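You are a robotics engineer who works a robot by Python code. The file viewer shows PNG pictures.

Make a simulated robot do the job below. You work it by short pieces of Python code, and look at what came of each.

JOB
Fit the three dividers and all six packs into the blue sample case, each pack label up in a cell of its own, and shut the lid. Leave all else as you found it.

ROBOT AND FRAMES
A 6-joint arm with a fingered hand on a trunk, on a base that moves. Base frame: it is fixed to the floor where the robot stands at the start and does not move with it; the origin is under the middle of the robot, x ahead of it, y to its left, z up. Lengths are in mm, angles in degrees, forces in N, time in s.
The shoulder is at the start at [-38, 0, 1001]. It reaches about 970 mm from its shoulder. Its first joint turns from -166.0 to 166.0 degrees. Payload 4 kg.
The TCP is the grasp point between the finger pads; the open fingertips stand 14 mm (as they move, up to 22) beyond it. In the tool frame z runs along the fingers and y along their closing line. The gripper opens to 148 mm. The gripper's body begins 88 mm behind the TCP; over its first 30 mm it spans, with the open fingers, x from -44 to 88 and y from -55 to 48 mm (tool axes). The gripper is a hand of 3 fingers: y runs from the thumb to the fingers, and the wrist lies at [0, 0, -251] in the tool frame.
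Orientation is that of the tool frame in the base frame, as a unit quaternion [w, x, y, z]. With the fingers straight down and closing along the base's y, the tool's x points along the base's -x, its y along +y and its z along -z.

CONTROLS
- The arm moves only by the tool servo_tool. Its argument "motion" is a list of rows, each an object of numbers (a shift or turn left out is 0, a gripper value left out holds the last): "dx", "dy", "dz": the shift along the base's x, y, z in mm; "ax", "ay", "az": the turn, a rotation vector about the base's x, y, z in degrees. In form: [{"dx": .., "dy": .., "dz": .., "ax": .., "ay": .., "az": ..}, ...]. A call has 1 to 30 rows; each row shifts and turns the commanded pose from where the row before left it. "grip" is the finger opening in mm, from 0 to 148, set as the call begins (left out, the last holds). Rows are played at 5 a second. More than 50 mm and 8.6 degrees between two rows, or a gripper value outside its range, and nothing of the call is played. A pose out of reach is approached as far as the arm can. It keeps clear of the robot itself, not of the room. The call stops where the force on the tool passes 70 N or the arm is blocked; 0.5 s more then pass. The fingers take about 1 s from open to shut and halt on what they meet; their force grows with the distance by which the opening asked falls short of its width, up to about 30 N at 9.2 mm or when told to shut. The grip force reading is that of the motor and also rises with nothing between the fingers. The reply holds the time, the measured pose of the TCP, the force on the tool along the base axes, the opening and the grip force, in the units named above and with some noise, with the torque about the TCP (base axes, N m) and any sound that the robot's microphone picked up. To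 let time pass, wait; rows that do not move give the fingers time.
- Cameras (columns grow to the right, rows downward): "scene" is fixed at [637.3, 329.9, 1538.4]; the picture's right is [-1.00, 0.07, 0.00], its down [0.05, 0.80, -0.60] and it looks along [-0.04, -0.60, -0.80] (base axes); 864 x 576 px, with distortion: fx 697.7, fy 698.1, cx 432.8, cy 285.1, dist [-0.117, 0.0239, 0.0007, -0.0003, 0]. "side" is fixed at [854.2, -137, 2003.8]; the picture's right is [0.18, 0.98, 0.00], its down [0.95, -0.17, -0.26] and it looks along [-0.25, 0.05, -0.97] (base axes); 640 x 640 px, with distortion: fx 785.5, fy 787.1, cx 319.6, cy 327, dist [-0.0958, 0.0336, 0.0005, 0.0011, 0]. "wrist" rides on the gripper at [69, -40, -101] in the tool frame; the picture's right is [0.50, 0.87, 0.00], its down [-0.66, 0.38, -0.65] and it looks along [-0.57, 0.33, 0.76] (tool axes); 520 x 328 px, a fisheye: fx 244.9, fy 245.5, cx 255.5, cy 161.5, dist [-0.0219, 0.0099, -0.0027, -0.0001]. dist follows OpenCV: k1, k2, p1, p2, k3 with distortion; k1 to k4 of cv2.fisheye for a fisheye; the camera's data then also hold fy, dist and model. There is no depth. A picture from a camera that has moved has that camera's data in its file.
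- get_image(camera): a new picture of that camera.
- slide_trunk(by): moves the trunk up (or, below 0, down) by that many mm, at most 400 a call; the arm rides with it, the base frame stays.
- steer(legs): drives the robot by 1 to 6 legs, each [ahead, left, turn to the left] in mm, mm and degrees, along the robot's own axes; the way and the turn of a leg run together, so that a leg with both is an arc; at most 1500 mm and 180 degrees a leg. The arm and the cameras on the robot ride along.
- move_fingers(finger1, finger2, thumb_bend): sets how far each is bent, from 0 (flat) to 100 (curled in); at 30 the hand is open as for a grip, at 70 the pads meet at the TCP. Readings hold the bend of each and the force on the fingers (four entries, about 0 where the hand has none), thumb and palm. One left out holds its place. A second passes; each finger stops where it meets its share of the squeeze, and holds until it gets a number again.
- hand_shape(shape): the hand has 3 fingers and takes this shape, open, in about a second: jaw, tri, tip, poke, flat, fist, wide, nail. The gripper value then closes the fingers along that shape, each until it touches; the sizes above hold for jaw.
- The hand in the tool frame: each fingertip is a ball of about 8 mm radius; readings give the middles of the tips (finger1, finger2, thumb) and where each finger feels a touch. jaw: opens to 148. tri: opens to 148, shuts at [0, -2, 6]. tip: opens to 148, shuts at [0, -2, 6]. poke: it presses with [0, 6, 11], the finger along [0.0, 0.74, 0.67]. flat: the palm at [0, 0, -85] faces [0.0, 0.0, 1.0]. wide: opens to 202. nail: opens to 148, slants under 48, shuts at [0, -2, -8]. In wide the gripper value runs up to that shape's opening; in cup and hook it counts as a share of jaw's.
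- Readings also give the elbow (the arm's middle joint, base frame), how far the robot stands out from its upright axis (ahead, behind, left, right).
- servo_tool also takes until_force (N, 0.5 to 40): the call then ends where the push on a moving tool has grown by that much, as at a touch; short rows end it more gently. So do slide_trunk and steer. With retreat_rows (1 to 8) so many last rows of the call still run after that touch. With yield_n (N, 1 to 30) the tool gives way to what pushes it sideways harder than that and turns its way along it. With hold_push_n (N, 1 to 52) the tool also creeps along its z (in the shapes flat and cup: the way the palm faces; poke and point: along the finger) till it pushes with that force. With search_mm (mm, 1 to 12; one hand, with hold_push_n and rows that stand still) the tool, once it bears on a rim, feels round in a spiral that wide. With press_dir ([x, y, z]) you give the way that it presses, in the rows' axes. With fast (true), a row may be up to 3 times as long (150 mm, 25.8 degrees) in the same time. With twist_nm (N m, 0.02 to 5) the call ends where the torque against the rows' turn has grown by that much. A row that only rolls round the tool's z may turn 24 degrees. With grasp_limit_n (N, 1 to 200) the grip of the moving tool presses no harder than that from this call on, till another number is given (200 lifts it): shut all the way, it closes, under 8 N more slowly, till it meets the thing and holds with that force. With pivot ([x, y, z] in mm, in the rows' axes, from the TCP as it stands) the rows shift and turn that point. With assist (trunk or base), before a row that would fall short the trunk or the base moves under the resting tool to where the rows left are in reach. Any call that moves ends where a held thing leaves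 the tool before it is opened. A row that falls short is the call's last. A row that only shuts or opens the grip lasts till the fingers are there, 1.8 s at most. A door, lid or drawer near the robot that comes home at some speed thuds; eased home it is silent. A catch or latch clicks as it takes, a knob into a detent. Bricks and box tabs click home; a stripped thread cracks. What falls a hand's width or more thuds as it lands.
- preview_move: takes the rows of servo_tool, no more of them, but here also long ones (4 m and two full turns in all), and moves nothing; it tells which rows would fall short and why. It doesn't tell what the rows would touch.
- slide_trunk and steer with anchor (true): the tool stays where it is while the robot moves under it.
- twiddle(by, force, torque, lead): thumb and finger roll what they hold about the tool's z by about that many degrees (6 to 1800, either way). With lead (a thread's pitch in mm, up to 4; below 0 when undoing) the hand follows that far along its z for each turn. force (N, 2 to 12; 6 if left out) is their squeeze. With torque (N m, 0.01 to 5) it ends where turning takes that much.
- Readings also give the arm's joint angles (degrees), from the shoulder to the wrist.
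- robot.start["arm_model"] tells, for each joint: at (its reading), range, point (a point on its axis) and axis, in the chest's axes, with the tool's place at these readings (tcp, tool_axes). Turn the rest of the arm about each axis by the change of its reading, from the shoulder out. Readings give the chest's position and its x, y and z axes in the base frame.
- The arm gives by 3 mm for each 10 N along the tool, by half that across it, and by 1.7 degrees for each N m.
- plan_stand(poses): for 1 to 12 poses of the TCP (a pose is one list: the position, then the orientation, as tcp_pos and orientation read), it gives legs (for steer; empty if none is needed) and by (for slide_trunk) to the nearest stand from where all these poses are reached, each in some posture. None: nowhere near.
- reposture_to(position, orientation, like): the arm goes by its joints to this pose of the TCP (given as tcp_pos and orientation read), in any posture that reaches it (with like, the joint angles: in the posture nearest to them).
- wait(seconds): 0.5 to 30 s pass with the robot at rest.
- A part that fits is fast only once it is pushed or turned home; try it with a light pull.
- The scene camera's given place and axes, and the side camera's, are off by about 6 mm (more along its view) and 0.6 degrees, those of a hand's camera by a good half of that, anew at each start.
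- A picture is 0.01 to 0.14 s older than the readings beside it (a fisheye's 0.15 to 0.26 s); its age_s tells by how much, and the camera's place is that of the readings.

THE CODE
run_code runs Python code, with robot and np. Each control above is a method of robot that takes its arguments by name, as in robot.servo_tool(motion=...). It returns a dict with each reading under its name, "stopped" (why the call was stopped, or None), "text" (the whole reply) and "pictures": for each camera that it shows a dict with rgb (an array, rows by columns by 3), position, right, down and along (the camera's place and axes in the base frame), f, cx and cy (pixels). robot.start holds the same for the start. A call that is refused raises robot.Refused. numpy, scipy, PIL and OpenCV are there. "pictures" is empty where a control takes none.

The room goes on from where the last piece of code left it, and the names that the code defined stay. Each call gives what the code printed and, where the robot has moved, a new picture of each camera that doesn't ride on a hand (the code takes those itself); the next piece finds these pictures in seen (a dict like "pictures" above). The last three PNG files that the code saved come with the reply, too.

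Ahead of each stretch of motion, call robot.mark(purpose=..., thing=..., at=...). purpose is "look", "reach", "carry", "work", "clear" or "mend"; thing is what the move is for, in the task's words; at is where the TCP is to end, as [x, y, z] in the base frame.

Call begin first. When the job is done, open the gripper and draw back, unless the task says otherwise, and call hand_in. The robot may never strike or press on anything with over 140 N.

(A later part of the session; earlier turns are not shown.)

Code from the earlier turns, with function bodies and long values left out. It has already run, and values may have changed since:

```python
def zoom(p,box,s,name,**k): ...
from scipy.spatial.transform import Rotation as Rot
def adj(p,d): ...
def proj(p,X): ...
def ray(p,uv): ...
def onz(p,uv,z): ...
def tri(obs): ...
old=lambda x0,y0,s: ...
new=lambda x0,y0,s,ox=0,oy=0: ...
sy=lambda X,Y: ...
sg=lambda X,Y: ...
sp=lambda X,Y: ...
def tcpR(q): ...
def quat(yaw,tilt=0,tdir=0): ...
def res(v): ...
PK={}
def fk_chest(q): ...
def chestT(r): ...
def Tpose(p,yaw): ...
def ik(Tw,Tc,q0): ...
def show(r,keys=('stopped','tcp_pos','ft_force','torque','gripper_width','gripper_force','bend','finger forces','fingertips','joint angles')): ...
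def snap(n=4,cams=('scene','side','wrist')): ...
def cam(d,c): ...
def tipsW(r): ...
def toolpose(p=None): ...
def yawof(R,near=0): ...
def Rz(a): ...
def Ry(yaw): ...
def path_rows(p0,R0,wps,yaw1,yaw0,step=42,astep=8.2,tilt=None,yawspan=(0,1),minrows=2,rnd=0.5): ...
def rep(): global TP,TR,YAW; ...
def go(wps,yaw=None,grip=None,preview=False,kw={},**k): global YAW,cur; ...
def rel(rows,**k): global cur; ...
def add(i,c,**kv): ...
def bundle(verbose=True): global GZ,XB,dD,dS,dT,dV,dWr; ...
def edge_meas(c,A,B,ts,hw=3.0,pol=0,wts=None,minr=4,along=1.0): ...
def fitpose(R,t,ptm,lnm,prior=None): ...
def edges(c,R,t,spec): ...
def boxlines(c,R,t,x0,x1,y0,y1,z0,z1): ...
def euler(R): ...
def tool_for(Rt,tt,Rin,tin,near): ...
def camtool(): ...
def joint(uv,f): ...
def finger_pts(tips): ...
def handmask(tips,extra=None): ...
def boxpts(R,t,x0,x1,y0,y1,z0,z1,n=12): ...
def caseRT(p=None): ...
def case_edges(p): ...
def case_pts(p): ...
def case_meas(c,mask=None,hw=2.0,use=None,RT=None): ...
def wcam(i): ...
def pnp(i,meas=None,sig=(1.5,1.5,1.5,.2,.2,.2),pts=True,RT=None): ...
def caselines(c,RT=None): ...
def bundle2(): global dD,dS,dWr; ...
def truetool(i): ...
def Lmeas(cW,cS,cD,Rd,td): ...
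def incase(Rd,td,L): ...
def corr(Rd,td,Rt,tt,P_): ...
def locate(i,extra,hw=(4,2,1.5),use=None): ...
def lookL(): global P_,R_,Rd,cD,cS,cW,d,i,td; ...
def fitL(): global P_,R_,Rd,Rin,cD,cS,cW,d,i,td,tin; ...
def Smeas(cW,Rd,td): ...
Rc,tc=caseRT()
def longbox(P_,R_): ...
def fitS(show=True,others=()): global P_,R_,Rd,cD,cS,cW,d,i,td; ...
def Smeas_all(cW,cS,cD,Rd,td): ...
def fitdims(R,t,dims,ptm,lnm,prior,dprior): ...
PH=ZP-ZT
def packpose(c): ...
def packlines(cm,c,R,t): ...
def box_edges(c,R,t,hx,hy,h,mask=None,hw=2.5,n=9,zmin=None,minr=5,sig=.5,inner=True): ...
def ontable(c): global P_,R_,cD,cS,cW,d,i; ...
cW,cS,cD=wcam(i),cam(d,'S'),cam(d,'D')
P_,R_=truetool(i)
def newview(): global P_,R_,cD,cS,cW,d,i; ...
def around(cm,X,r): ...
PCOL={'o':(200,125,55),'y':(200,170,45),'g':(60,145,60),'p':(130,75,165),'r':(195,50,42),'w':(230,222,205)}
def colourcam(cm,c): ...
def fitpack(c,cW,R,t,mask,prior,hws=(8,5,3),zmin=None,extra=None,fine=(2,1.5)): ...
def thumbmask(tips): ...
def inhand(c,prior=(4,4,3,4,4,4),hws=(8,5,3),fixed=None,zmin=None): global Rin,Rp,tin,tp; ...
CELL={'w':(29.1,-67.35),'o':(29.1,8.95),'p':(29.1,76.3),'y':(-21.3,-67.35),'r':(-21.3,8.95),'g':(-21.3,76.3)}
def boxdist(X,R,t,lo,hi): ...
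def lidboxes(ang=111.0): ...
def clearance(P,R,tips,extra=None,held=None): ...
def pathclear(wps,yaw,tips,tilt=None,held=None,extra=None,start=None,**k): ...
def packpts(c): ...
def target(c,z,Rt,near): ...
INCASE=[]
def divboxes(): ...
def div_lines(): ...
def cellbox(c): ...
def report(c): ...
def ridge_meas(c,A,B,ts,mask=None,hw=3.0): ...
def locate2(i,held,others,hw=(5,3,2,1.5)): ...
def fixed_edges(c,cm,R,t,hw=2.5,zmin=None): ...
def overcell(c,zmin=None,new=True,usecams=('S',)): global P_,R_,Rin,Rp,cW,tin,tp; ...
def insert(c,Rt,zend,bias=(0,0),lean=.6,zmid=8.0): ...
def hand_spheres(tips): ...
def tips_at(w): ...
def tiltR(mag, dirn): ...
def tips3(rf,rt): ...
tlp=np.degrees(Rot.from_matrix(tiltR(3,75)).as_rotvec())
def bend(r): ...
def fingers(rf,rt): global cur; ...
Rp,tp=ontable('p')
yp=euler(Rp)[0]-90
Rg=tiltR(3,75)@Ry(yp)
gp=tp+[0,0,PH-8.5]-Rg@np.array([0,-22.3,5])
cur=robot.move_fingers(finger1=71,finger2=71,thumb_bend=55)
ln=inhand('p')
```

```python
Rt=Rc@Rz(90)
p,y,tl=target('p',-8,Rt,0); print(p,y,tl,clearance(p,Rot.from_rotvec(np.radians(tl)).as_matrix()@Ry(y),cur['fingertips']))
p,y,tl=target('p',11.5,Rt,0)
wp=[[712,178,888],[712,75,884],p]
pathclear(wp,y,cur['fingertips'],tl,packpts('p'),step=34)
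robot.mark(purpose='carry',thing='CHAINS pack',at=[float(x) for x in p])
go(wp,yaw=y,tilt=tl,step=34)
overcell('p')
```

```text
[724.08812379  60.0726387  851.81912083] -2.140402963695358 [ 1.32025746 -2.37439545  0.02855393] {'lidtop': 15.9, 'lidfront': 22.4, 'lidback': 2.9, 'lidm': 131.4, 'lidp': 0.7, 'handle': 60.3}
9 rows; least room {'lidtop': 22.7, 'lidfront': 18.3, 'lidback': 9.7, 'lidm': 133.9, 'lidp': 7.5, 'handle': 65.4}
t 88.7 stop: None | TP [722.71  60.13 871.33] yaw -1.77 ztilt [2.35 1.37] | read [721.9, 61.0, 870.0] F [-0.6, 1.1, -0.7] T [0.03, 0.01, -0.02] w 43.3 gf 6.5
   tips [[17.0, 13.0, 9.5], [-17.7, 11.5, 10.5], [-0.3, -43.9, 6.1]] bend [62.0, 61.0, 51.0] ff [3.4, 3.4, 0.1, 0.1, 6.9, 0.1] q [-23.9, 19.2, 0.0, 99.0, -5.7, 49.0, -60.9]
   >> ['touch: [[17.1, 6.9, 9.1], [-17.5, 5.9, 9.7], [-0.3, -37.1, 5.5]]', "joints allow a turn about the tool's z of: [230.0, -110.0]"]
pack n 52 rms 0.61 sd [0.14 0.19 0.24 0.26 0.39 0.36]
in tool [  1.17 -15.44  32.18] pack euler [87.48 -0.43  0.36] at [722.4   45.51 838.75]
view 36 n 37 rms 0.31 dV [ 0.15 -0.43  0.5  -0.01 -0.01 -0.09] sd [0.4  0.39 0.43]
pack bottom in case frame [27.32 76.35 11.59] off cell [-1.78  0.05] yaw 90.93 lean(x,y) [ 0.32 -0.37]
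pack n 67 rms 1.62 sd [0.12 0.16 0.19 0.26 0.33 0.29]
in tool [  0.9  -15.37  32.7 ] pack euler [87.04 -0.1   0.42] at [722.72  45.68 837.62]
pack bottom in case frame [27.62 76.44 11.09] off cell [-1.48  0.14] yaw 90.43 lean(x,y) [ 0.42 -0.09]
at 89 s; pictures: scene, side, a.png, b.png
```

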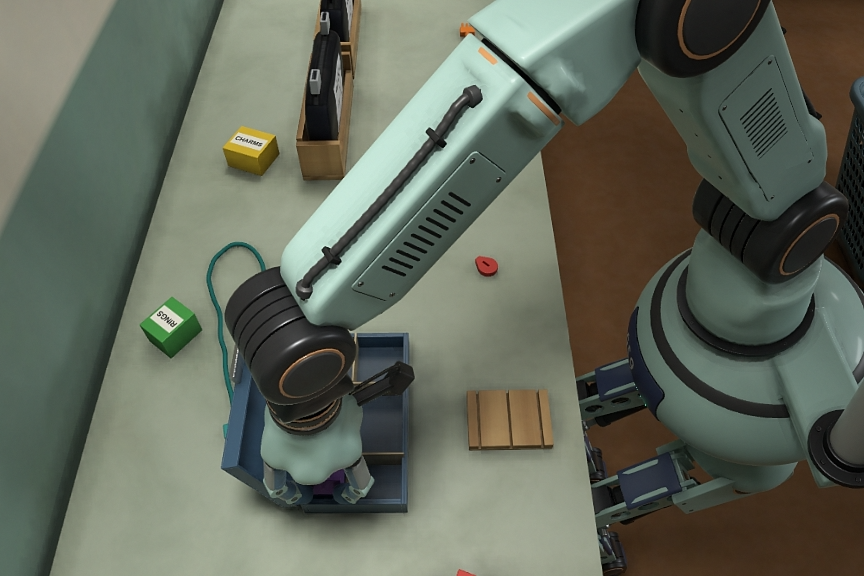

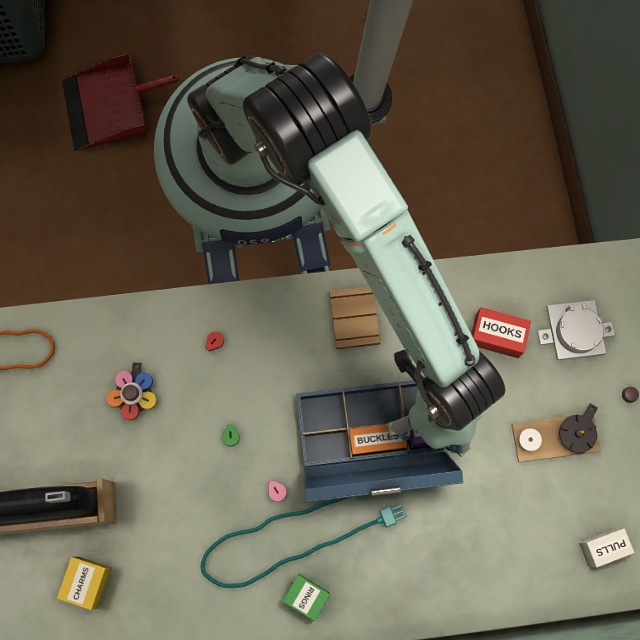

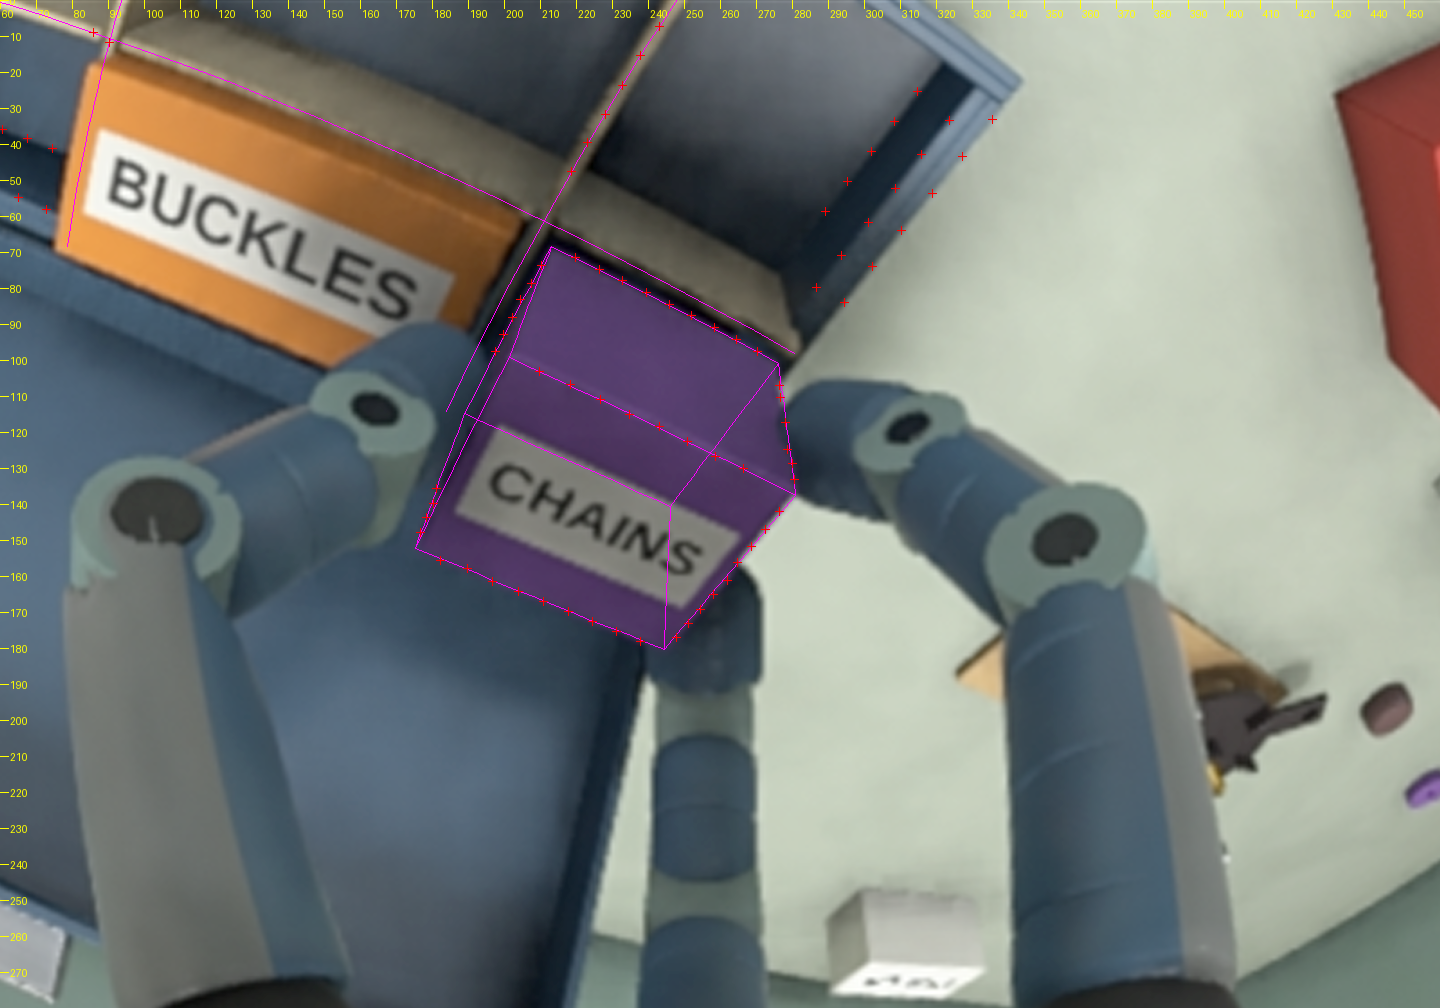

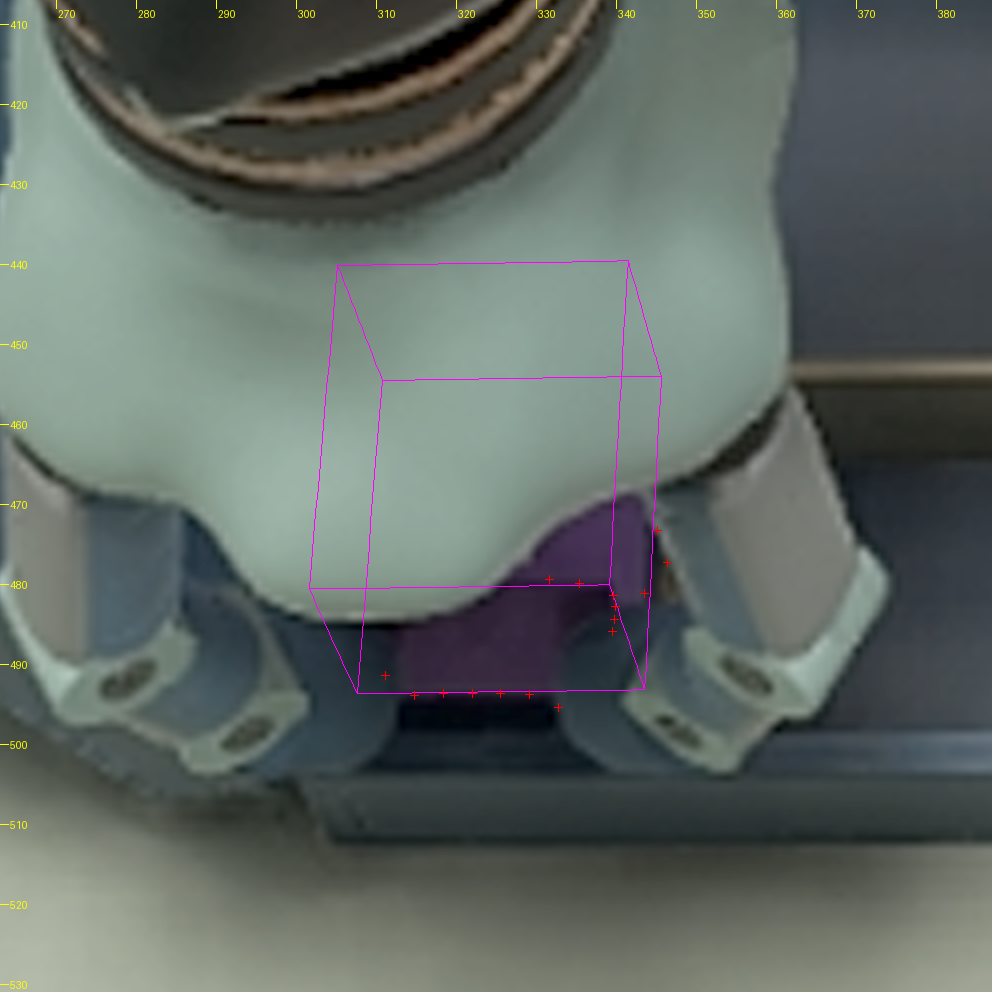

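```python
import inspect
robot.mark(purpose='carry',thing='CHAINS pack',at=[724,60,852])
insert('p',Rt,-8,bias=(-0.4,0))
overcell('p',zmin=tc[2]+9)
```

```text
[ 1.04 -0.16 -3.11] [-0.07 -0.25 -0.43]
t 91.0 stop: stopped in row 9: the force on the tool changed by as much as was asked; the commanded pose now lies on the row's line, as far along as the tool got | TP [724.08  59.25 857.42] yaw -2.46 ztilt [2.37 1.18] | read [723.6, 60.3, 859.5] F [0.2, -0.5, 0.4] T [-0.04, 0.0, 0.0] w 43.1 gf 6.5
   tips [[17.0, 13.0, 9.5], [-17.7, 11.5, 10.5], [-0.3, -43.9, 6.1]] bend [62.0, 61.0, 51.0] ff [2.9, 3.1, 0.0, 0.0, 7.2, 0.0] q [-23.8, 20.4, 0.0, 99.4, -5.9, 47.5, -60.2]
   >> ['touch: [[16.5, 6.9, 9.0], [-17.7, 7.1, 10.6], [0.8, -38.9, 6.8]]', "joints allow a turn about the tool's z of: [230.0, -110.0]", "stopped in row 9: the force on the tool changed by as much as was asked; the commanded pose now lies on the row's line, as far along as the tool got"]
pack n 36 rms 0.87 sd [0.3  0.46 0.4  0.44 0.64 0.46]
in tool [ -0.3  -15.52  33.14] pack euler [86.41  0.92 -1.03] at [725.1   44.41 823.98]
view 37 n 39 rms 0.34 dV [ 0.33  0.17 -0.25 -0.04 -0.01  0.01] sd [0.31 0.33 0.29]
pack bottom in case frame [29.93 75.61 -2.2 ] off cell [ 0.83 -0.69] yaw 89.79 lean(x,y) [-1.06  0.89]
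pack n 38 rms 0.95 sd [0.3  0.4  0.33 0.42 0.54 0.38]
in tool [  0.21 -15.54  32.64] pack euler [86.84  0.38 -0.78] at [724.45  44.71 824.81]
pack bottom in case frame [29.4  75.57 -1.72] off cell [ 0.3  -0.73] yaw 90.23 lean(x,y) [-0.78  0.37]
at 91 s; pictures: scene, side, a.png, b.png
```

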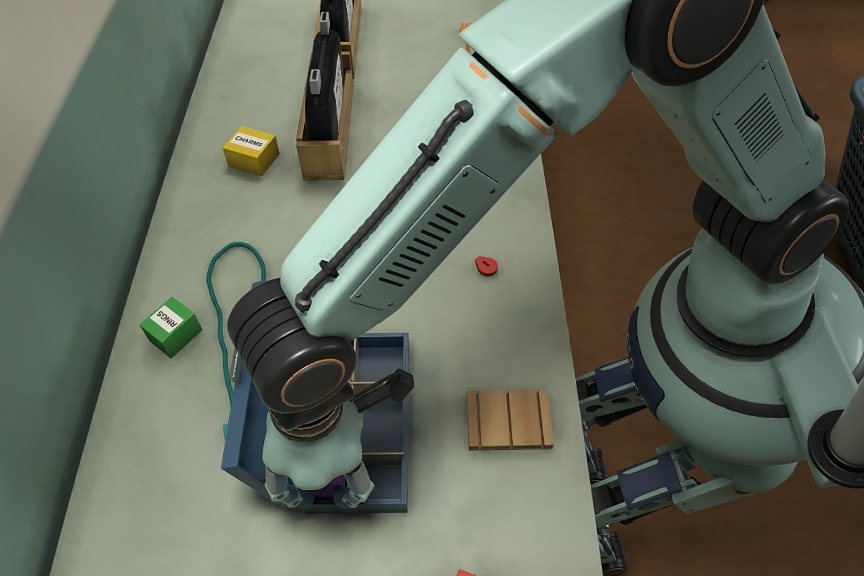

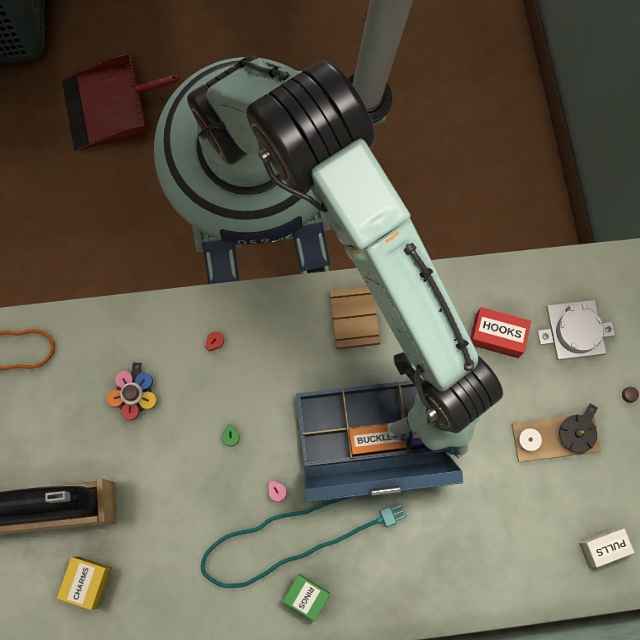

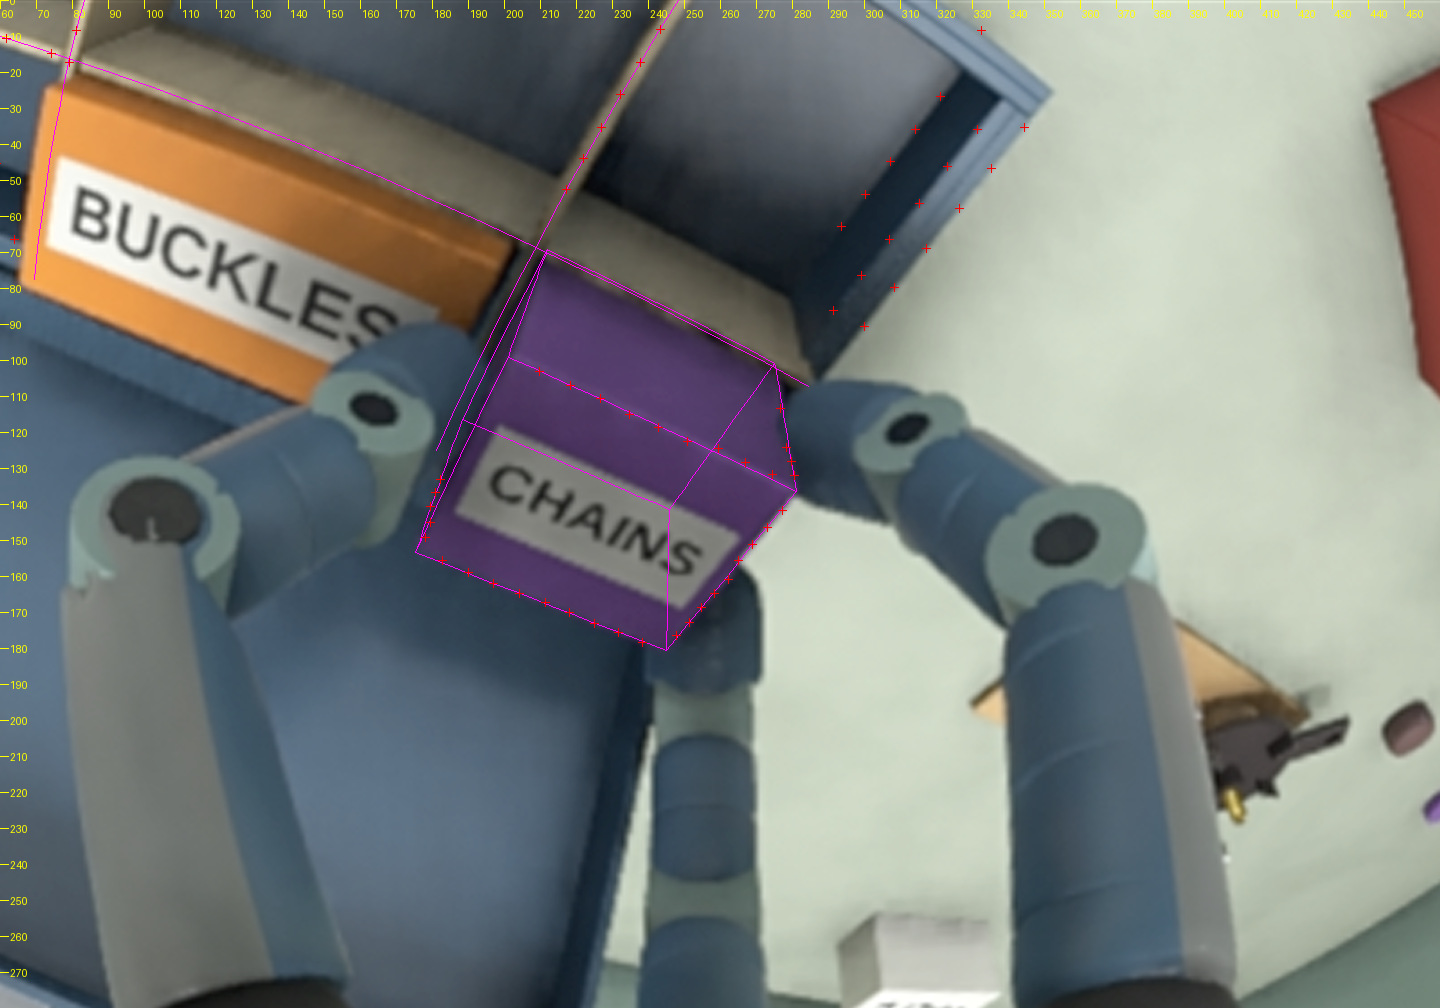

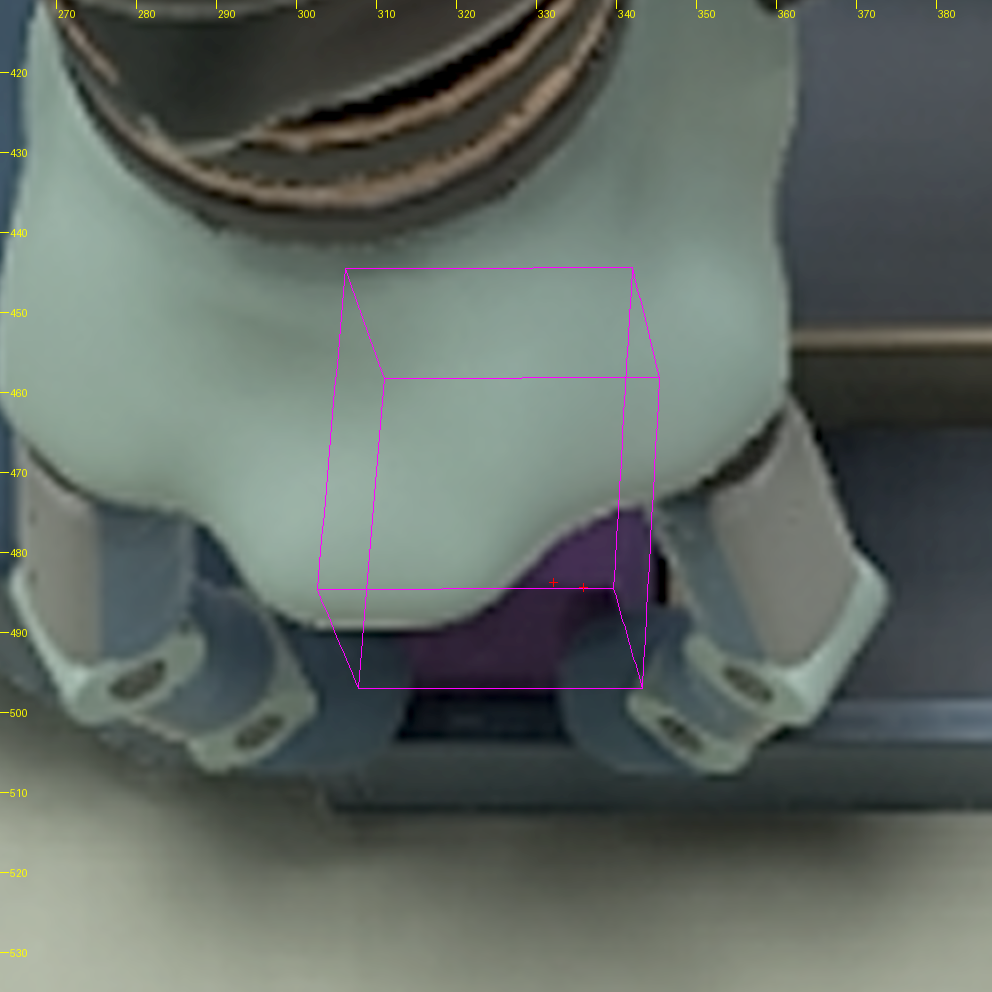

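```python
print(clearance(*toolpose(),np.array(cur['fingertips']) if not isinstance(cur['fingertips'],dict) else np.array(list(cur['fingertips'].values()))))
rel([[0,0.3,-1.6],[0,0,0],[0,0,0],[0,0,0]])
print(cur['text'])
```

```text
{'lidtop': 17.5, 'lidfront': 20.9, 'lidback': 6.9, 'lidm': 131.5, 'lidp': 2.3, 'handle': 61.2}
t 92.0 stop: None | TP [723.97  59.29 857.16] yaw -2.45 ztilt [2.37 1.08] | read [723.6, 60.3, 859.3] F [0.23, 0.12, 2.07] T [-0.15, 0.04, 0.01] w 43.3 gf 7.6
   tips [[17.0, 13.0, 9.5], [-17.7, 11.5, 10.5], [-0.3, -43.9, 6.1]] bend [62.0, 61.0, 51.0] ff [2.9, 3.3, 0.1, 0.0, 9.0, 0.0] q [-23.8, 20.4, 0.0, 99.4, -6.1, 47.5, -60.1]
   >> ['touch: [[17.2, 7.2, 9.1], [-17.6, 6.2, 10.5], [1.3, -40.5, 8.9]]', "joints allow a turn about the tool's z of: [230.0, -110.0]"]
time: 92.0
tcp_pos: [723.6, 60.3, 859.3]
orientation: [0.02, 0.02, 1.0, 0.009]
ft_force: [-0.1, 0.4, 1.6]
mean force: [0.23, 0.12, 2.07]
torque: [-0.15, 0.04, 0.01]
gripper_width: 43.3
gripper_force: 7.6
shape: fingers
bend: [62.0, 61.0, 51.0]
finger forces: [2.9, 3.3, 0.1, 0.0, 9.0, 0.0]
fingertips: [[17.0, 13.0, 9.5], [-17.7, 11.5, 10.5], [-0.3, -43.9, 6.1]]
touch: [[17.2, 7.2, 9.1], [-17.6, 6.2, 10.5], [1.3, -40.5, 8.9]]
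joint angles: [-23.8, 20.4, 0.0, 99.4, -6.1, 47.5, -60.1]
elbow: [455.5, -74.2, 1300.8]
joints allow a turn about the tool's z of: [230.0, -110.0]
trunk travel left (down, up): [-150.0, 167.0]
robot x, y, heading: [277.1, -144.1, 0.0]
stands out: [500.0, 316.0, 338.0, 260.0]
chest position: [211.5, -140.8, 1006.5]
chest axes: [[0.9806, 0.0032, -0.1959], [-0.0032, 1.0, 0.0], [0.1959, 0.0006, 0.9806]]
at 92 s; pictures: scene, side
```

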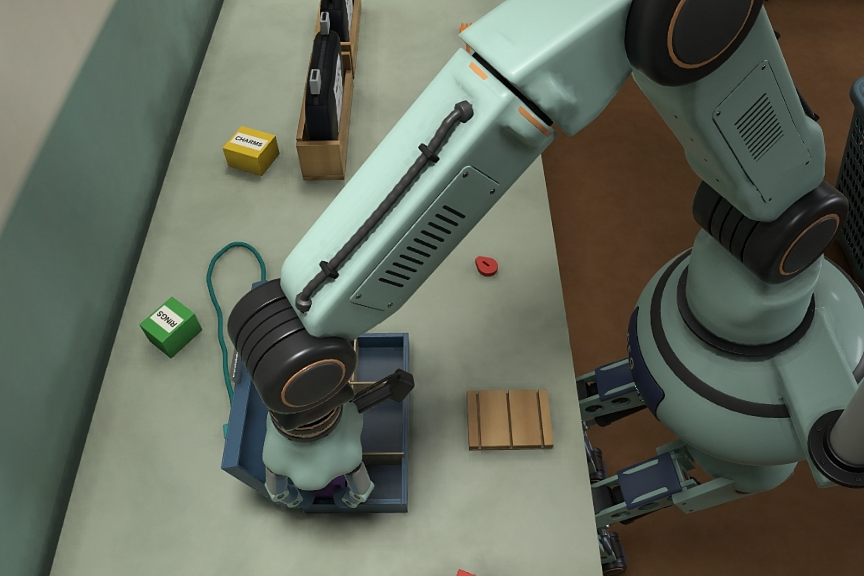

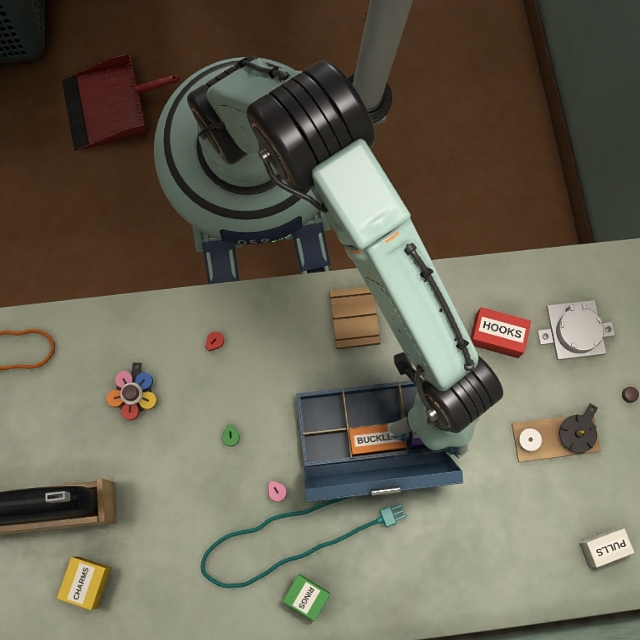

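```python
robot.mark(purpose='clear',thing='CHAINS pack',at=[724,60,859])
rel([[0,0,1.2]])
cur=robot.move_fingers(finger1=60.5,finger2=60.3,thumb_bend=46); rep()
newview()
zoom(cW,(60,0,460,280),3.6,'a.png',gain=1.3,lines=packlines(cW,'p',Rc@Rz(90),tc+Rc@np.array([*CELL['p'],-23.5])))
```

```text
t 92.4 stop: None | TP [723.8   60.33 858.68] yaw -2.39 ztilt [2.29 1.12] | read [723.5, 61.9, 859.2] F [0.5, -0.5, 0.8] T [-0.1, -0.01, 0.0] w 43.4 gf 6.4
   tips [[17.6, 12.4, 8.5], [-17.7, 11.5, 10.5], [-0.3, -43.9, 6.1]] bend [62.0, 61.0, 51.0] ff [2.8, 2.9, 0.1, 0.0, 7.3, 0.0] q [-23.9, 20.4, 0.0, 99.3, -6.0, 47.6, -60.0]
   >> ['touch: [[17.4, 6.2, 10.1], [-18.2, 6.2, 9.8], [0.5, -39.7, 8.0]]', "joints allow a turn about the tool's z of: [230.0, -110.0]"]
t 93.7 stop: None | TP [723.24  61.02 858.94] yaw -2.41 ztilt [2.37 1.36] | read [723.6, 62.0, 859.0] F [-0.09, -0.1, 0.16] T [0.03, -0.02, 0.03] w 56.0 gf 0.3
   tips [[23.1, 14.0, 8.0], [-24.0, 13.2, 7.5], [0.2, -52.7, 5.9]] bend [59.0, 58.0, 45.0] ff [0.0, 0.0, 0.0, 0.0, 0.0, 0.1] q [-23.8, 20.4, 0.0, 99.4, -5.8, 47.5, -60.2]
at 94 s; pictures: scene, side, a.png
```

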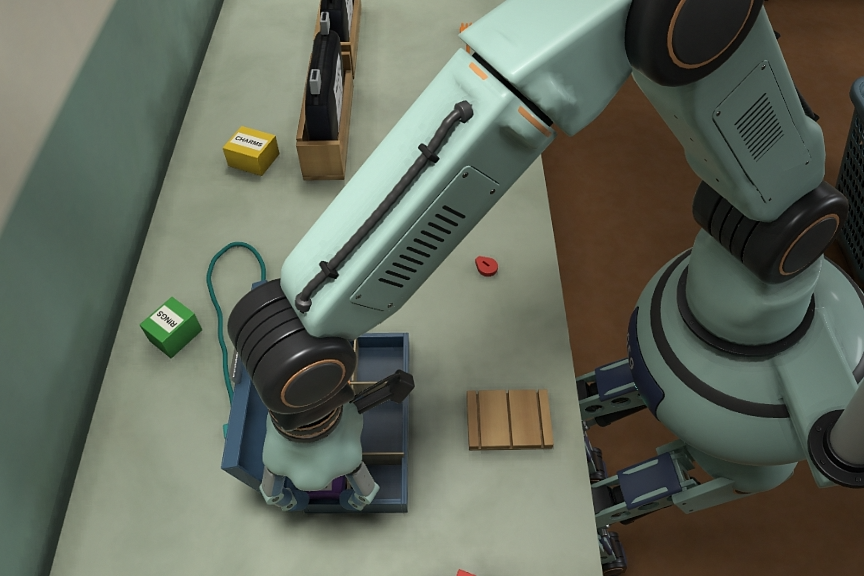

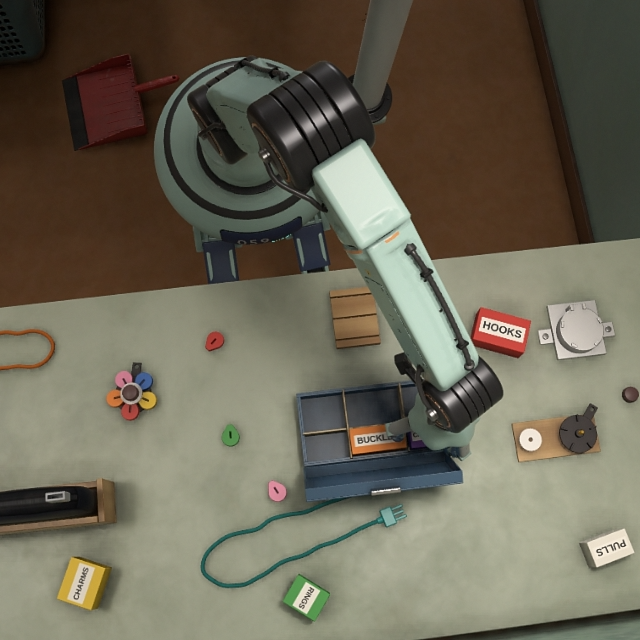

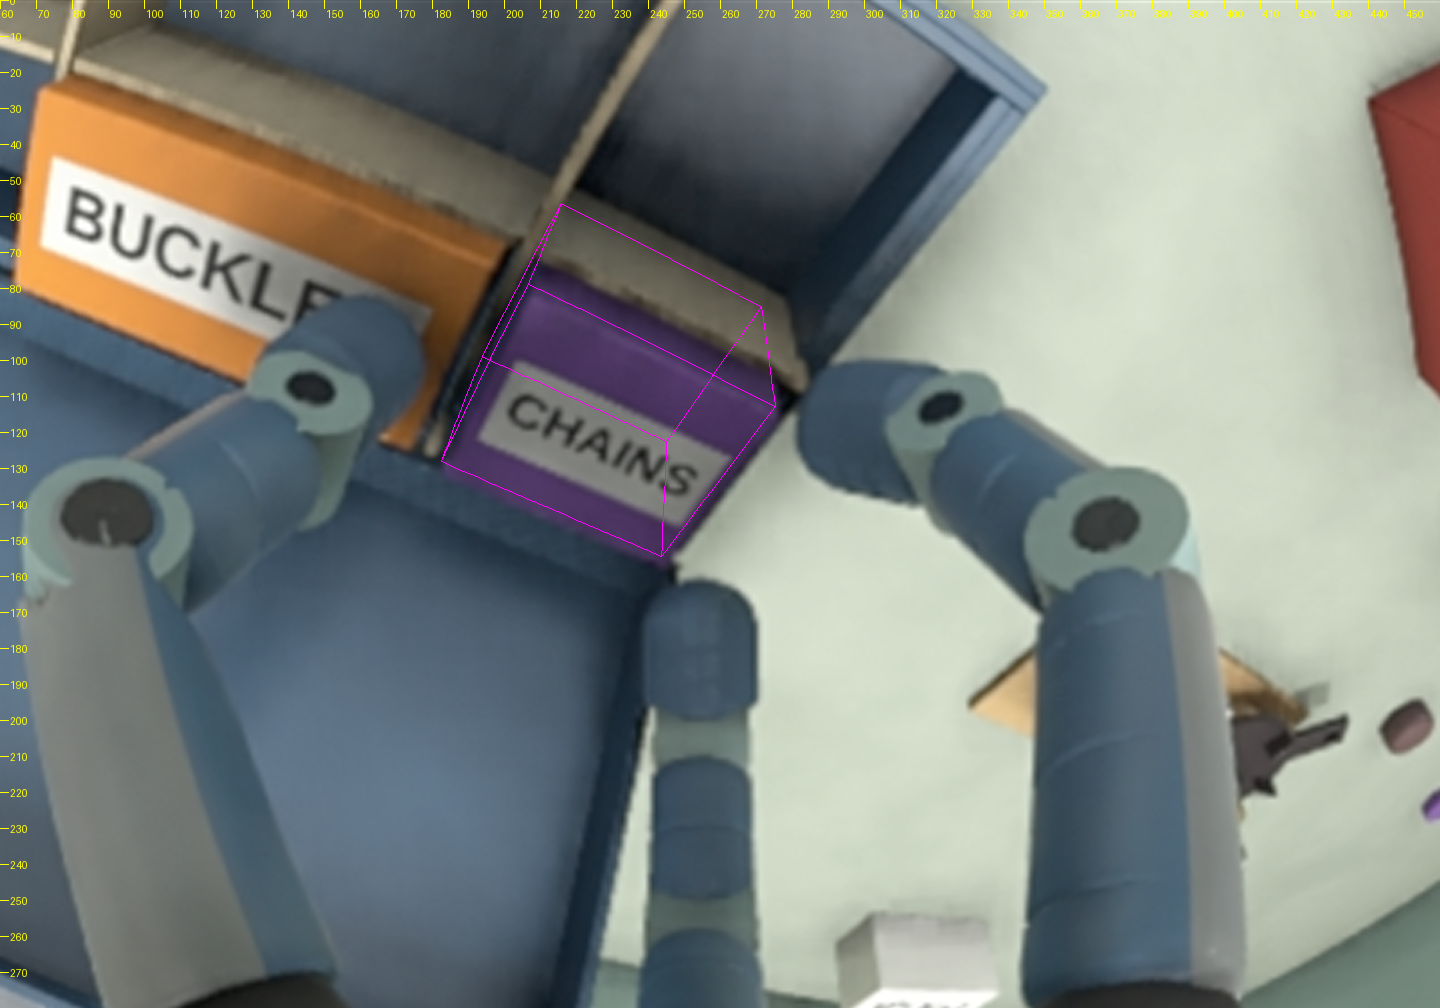

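```python
INCASE.append('p')
def pickpose(cxy,psi,yoff,z):
    R=Ry(psi); return np.r_[np.array(cxy)[:2]-(R@np.array([0,yoff,0]))[:2],z]
psi=PK['r']['yaw']-180
pg=pickpose(PK['r']['c'],psi,-17.6,834.7); print(psi,pg)
tips=np.array(cur['fingertips'])
wps=[[716,64,885],[680,100,905],[625,170,900],[pg[0],pg[1],872]]
pathclear(wps,psi,tips,yawspan=(0.12,0.95))
rows=go(wps,psi,preview=True,yawspan=(0.12,0.95))
```

```text
-115.84199214650259 [603.96514336 191.52932363 834.7       ]
19 rows; least room {'lidtop': 16.9, 'lidfront': 20.9, 'lidback': 10.6, 'lidm': 130.9, 'lidp': 1.8, 'handle': 64.0}
19 every row is in reach
fingertips at the last pose, as now bent (base frame): [[627.0, 206.0, 863.0], [606.0, 164.0, 863.0], [557.0, 214.0, 866.0]]
at 94 s; pictures: scene, side
```

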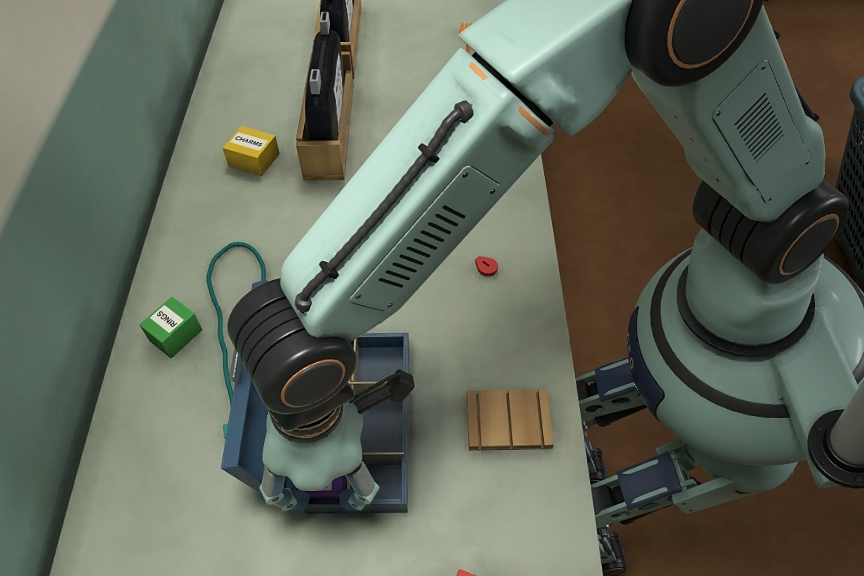

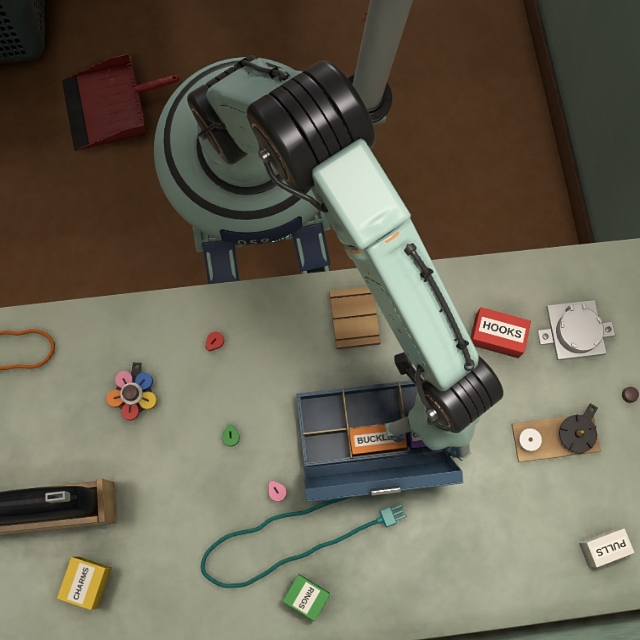

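```python
robot.mark(purpose='reach',thing='HOOKS pack',at=[604,192,835])
go(wps,psi,yawspan=(0.12,0.95))
fingers(45,61)
newview(); Rp,tp=ontable('r')
```

```text
t 98.0 stop: None | TP [603.46 191.35 870.61] yaw -115.83 ztilt [-0.18  0.1 ] | read [604.6, 191.1, 871.4] F [0.4, 0.1, -0.1] T [0.02, -0.01, -0.02] w 55.0 gf 0.0
   tips [[22.6, 14.0, 5.7], [-22.9, 12.4, 5.7], [0.2, -52.7, 5.9]] bend [60.0, 60.0, 46.0] ff [0.1, 0.0, 0.0, 0.0, 0.1, 0.1] q [-44.6, 18.9, 0.0, 103.1, -10.0, 50.3, 76.5]
   >> ["joints allow a turn about the tool's z of: [90.0, -250.0]"]
t 99.2 stop: None | TP [603.43 191.38 870.69] yaw -115.77 ztilt [-0.18  0.11] | read [604.5, 191.1, 871.5] F [0.02, 0.04, -0.17] T [0.0, 0.0, 0.01] w 76.0 gf 0.1
   tips [[37.4, 20.5, 6.0], [-37.8, 21.9, 6.3], [-0.8, -61.7, 6.4]] bend [51.0, 50.0, 43.0] ff [0.0, 0.1, 0.1, 0.1, 0.0, 0.1] q [-44.6, 18.9, 0.0, 103.1, -9.9, 50.3, 76.4]
pack n 63 rms 0.57 sd [0.1  0.09 0.21 0.05 0.06 0.16]
pack at [589.46 200.49 798.75] [64.03 -0.04 -0.01] was [588.1 199.2] 64.2
at 99 s; pictures: scene, side, a.png
```

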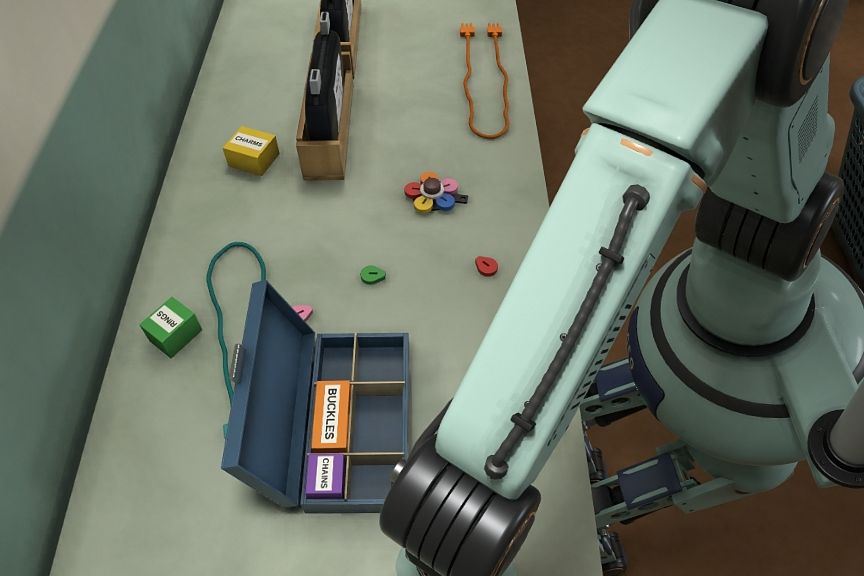

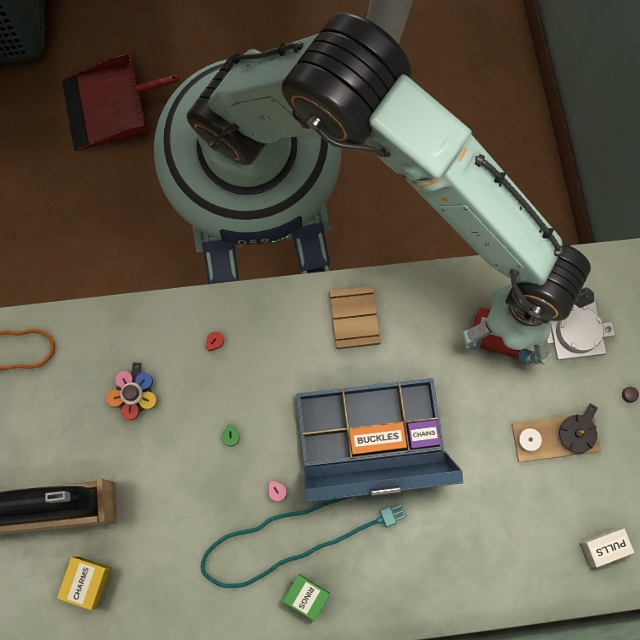

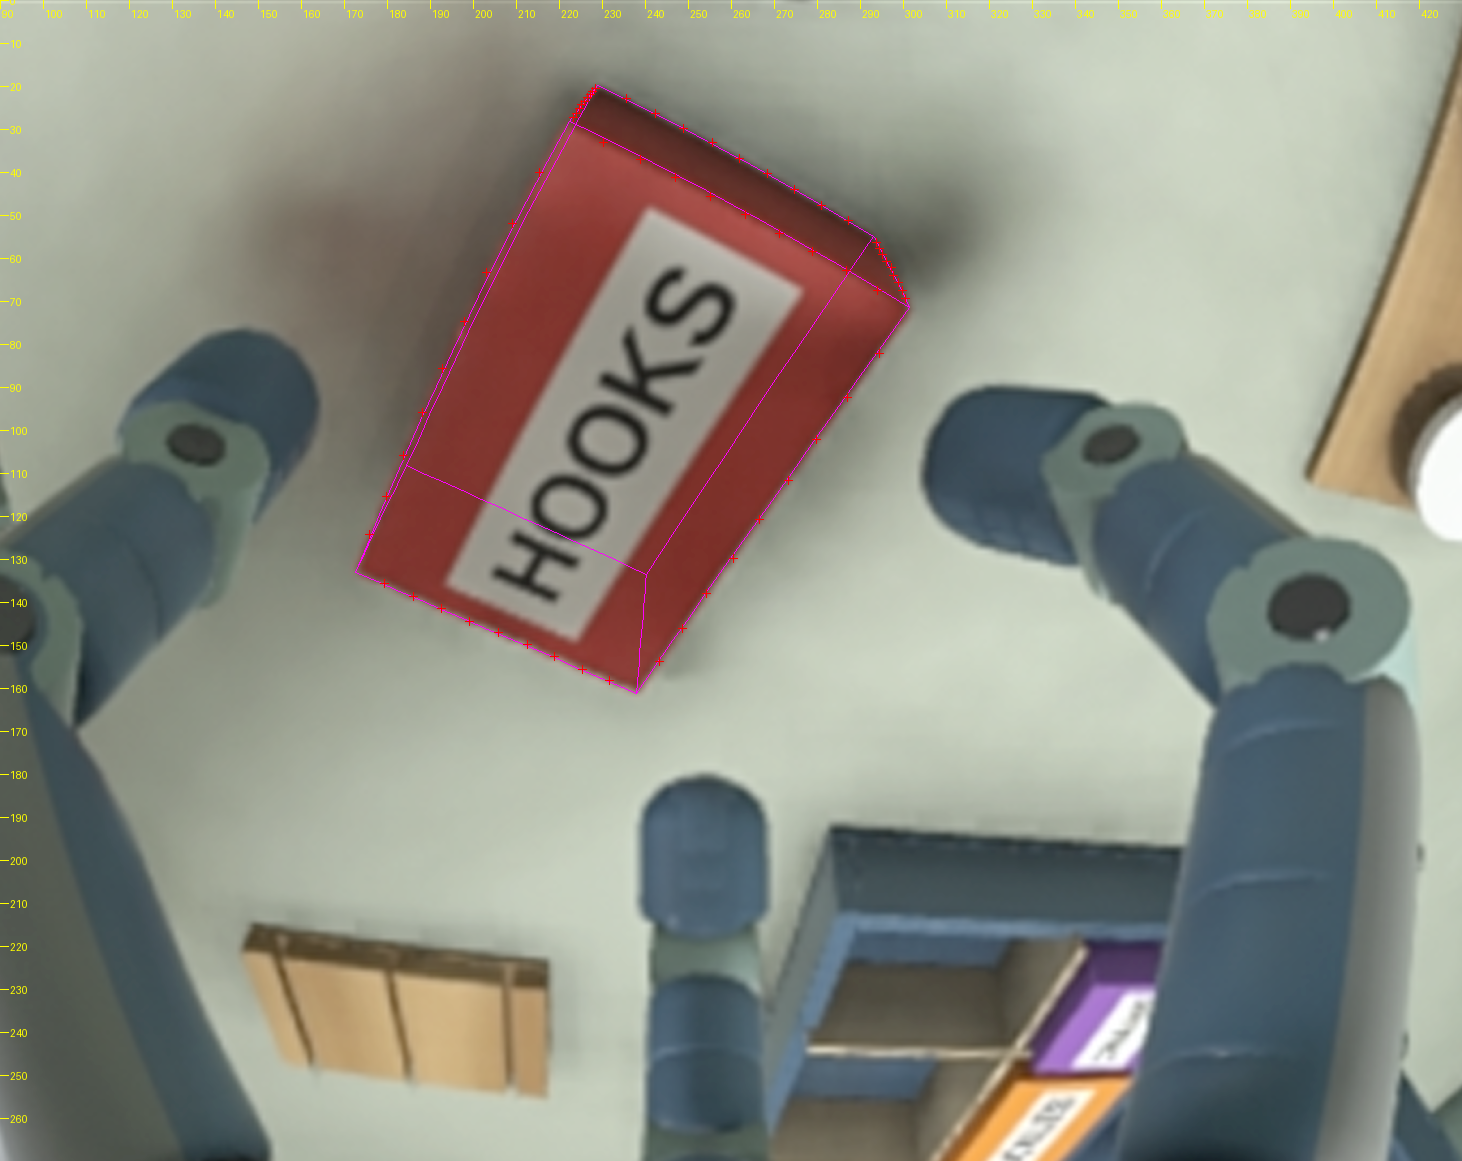

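```python
psi=euler(Rp)[0]-180
pg=pickpose(tp,psi,-19.5,834.5); print(pg)
go([[pg[0],pg[1],855],pg],psi,step=16,kw=dict(until_force=4))
if not cur['stopped']:
    cur=robot.move_fingers(finger1=71,finger2=71,thumb_bend=51); rep()
    newview(); Rin=R_.T@Rp; tin=R_.T@(tp-P_); print(tin)
    ln=inhand('r')
    zoom(cW,(60,0,460,280),3.6,'a.png',gain=1.3,lines=packlines(cW,'r',Rp,tp),pts=[q[1] for q in ln])
```

```text
[606.98864154 191.95440267 834.5       ]
t 101.1 stop: None | TP [607.75 192.29 835.41] yaw -116.00 ztilt [-0.22 -0.27] | read [608.6, 192.1, 835.7] F [-0.3, 0.7, 0.6] T [0.0, -0.01, 0.05] w 77.6 gf 0.1
   tips [[39.5, 21.0, 6.0], [-39.3, 22.9, 5.6], [-0.8, -61.7, 6.4]] bend [50.0, 50.0, 43.0] ff [0.0, 0.0, 0.1, 0.0, 0.0, 0.0] q [-43.9, 22.7, 0.0, 103.7, -10.8, 46.3, 77.2]
   >> ["joints allow a turn about the tool's z of: [90.0, -250.0]"]
t 102.3 stop: None | TP [606.66 192.8  836.74] yaw -116.02 ztilt [-0.09 -0.2 ] | read [609.0, 192.2, 837.3] F [-0.42, 0.48, 1.14] T [0.01, 0.01, 0.01] w 58.4 gf 7.4
   tips [[34.2, 20.8, 8.5], [-34.2, 21.2, 9.3], [0.2, -43.8, 5.7]] bend [52.0, 52.0, 51.0] ff [3.3, 3.1, 0.1, 0.1, 7.7, 0.0] q [-44.0, 22.6, 0.0, 103.7, -10.8, 46.3, 77.2]
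   >> ['touch: [[34.2, 15.0, 9.7], [-34.0, 15.0, 9.4], [-0.1, -38.7, 5.7]]']
[ -0.47816854 -18.83738976  37.99083146]
pack n 20 rms 0.69 sd [1.03 0.78 1.16 1.18 1.8  0.45]
in tool [ -3.33 -25.11  38.85] pack euler [63.35 15.13  1.62] at [582.56 200.68 797.89]
at 102 s; pictures: scene, side, a.png
```

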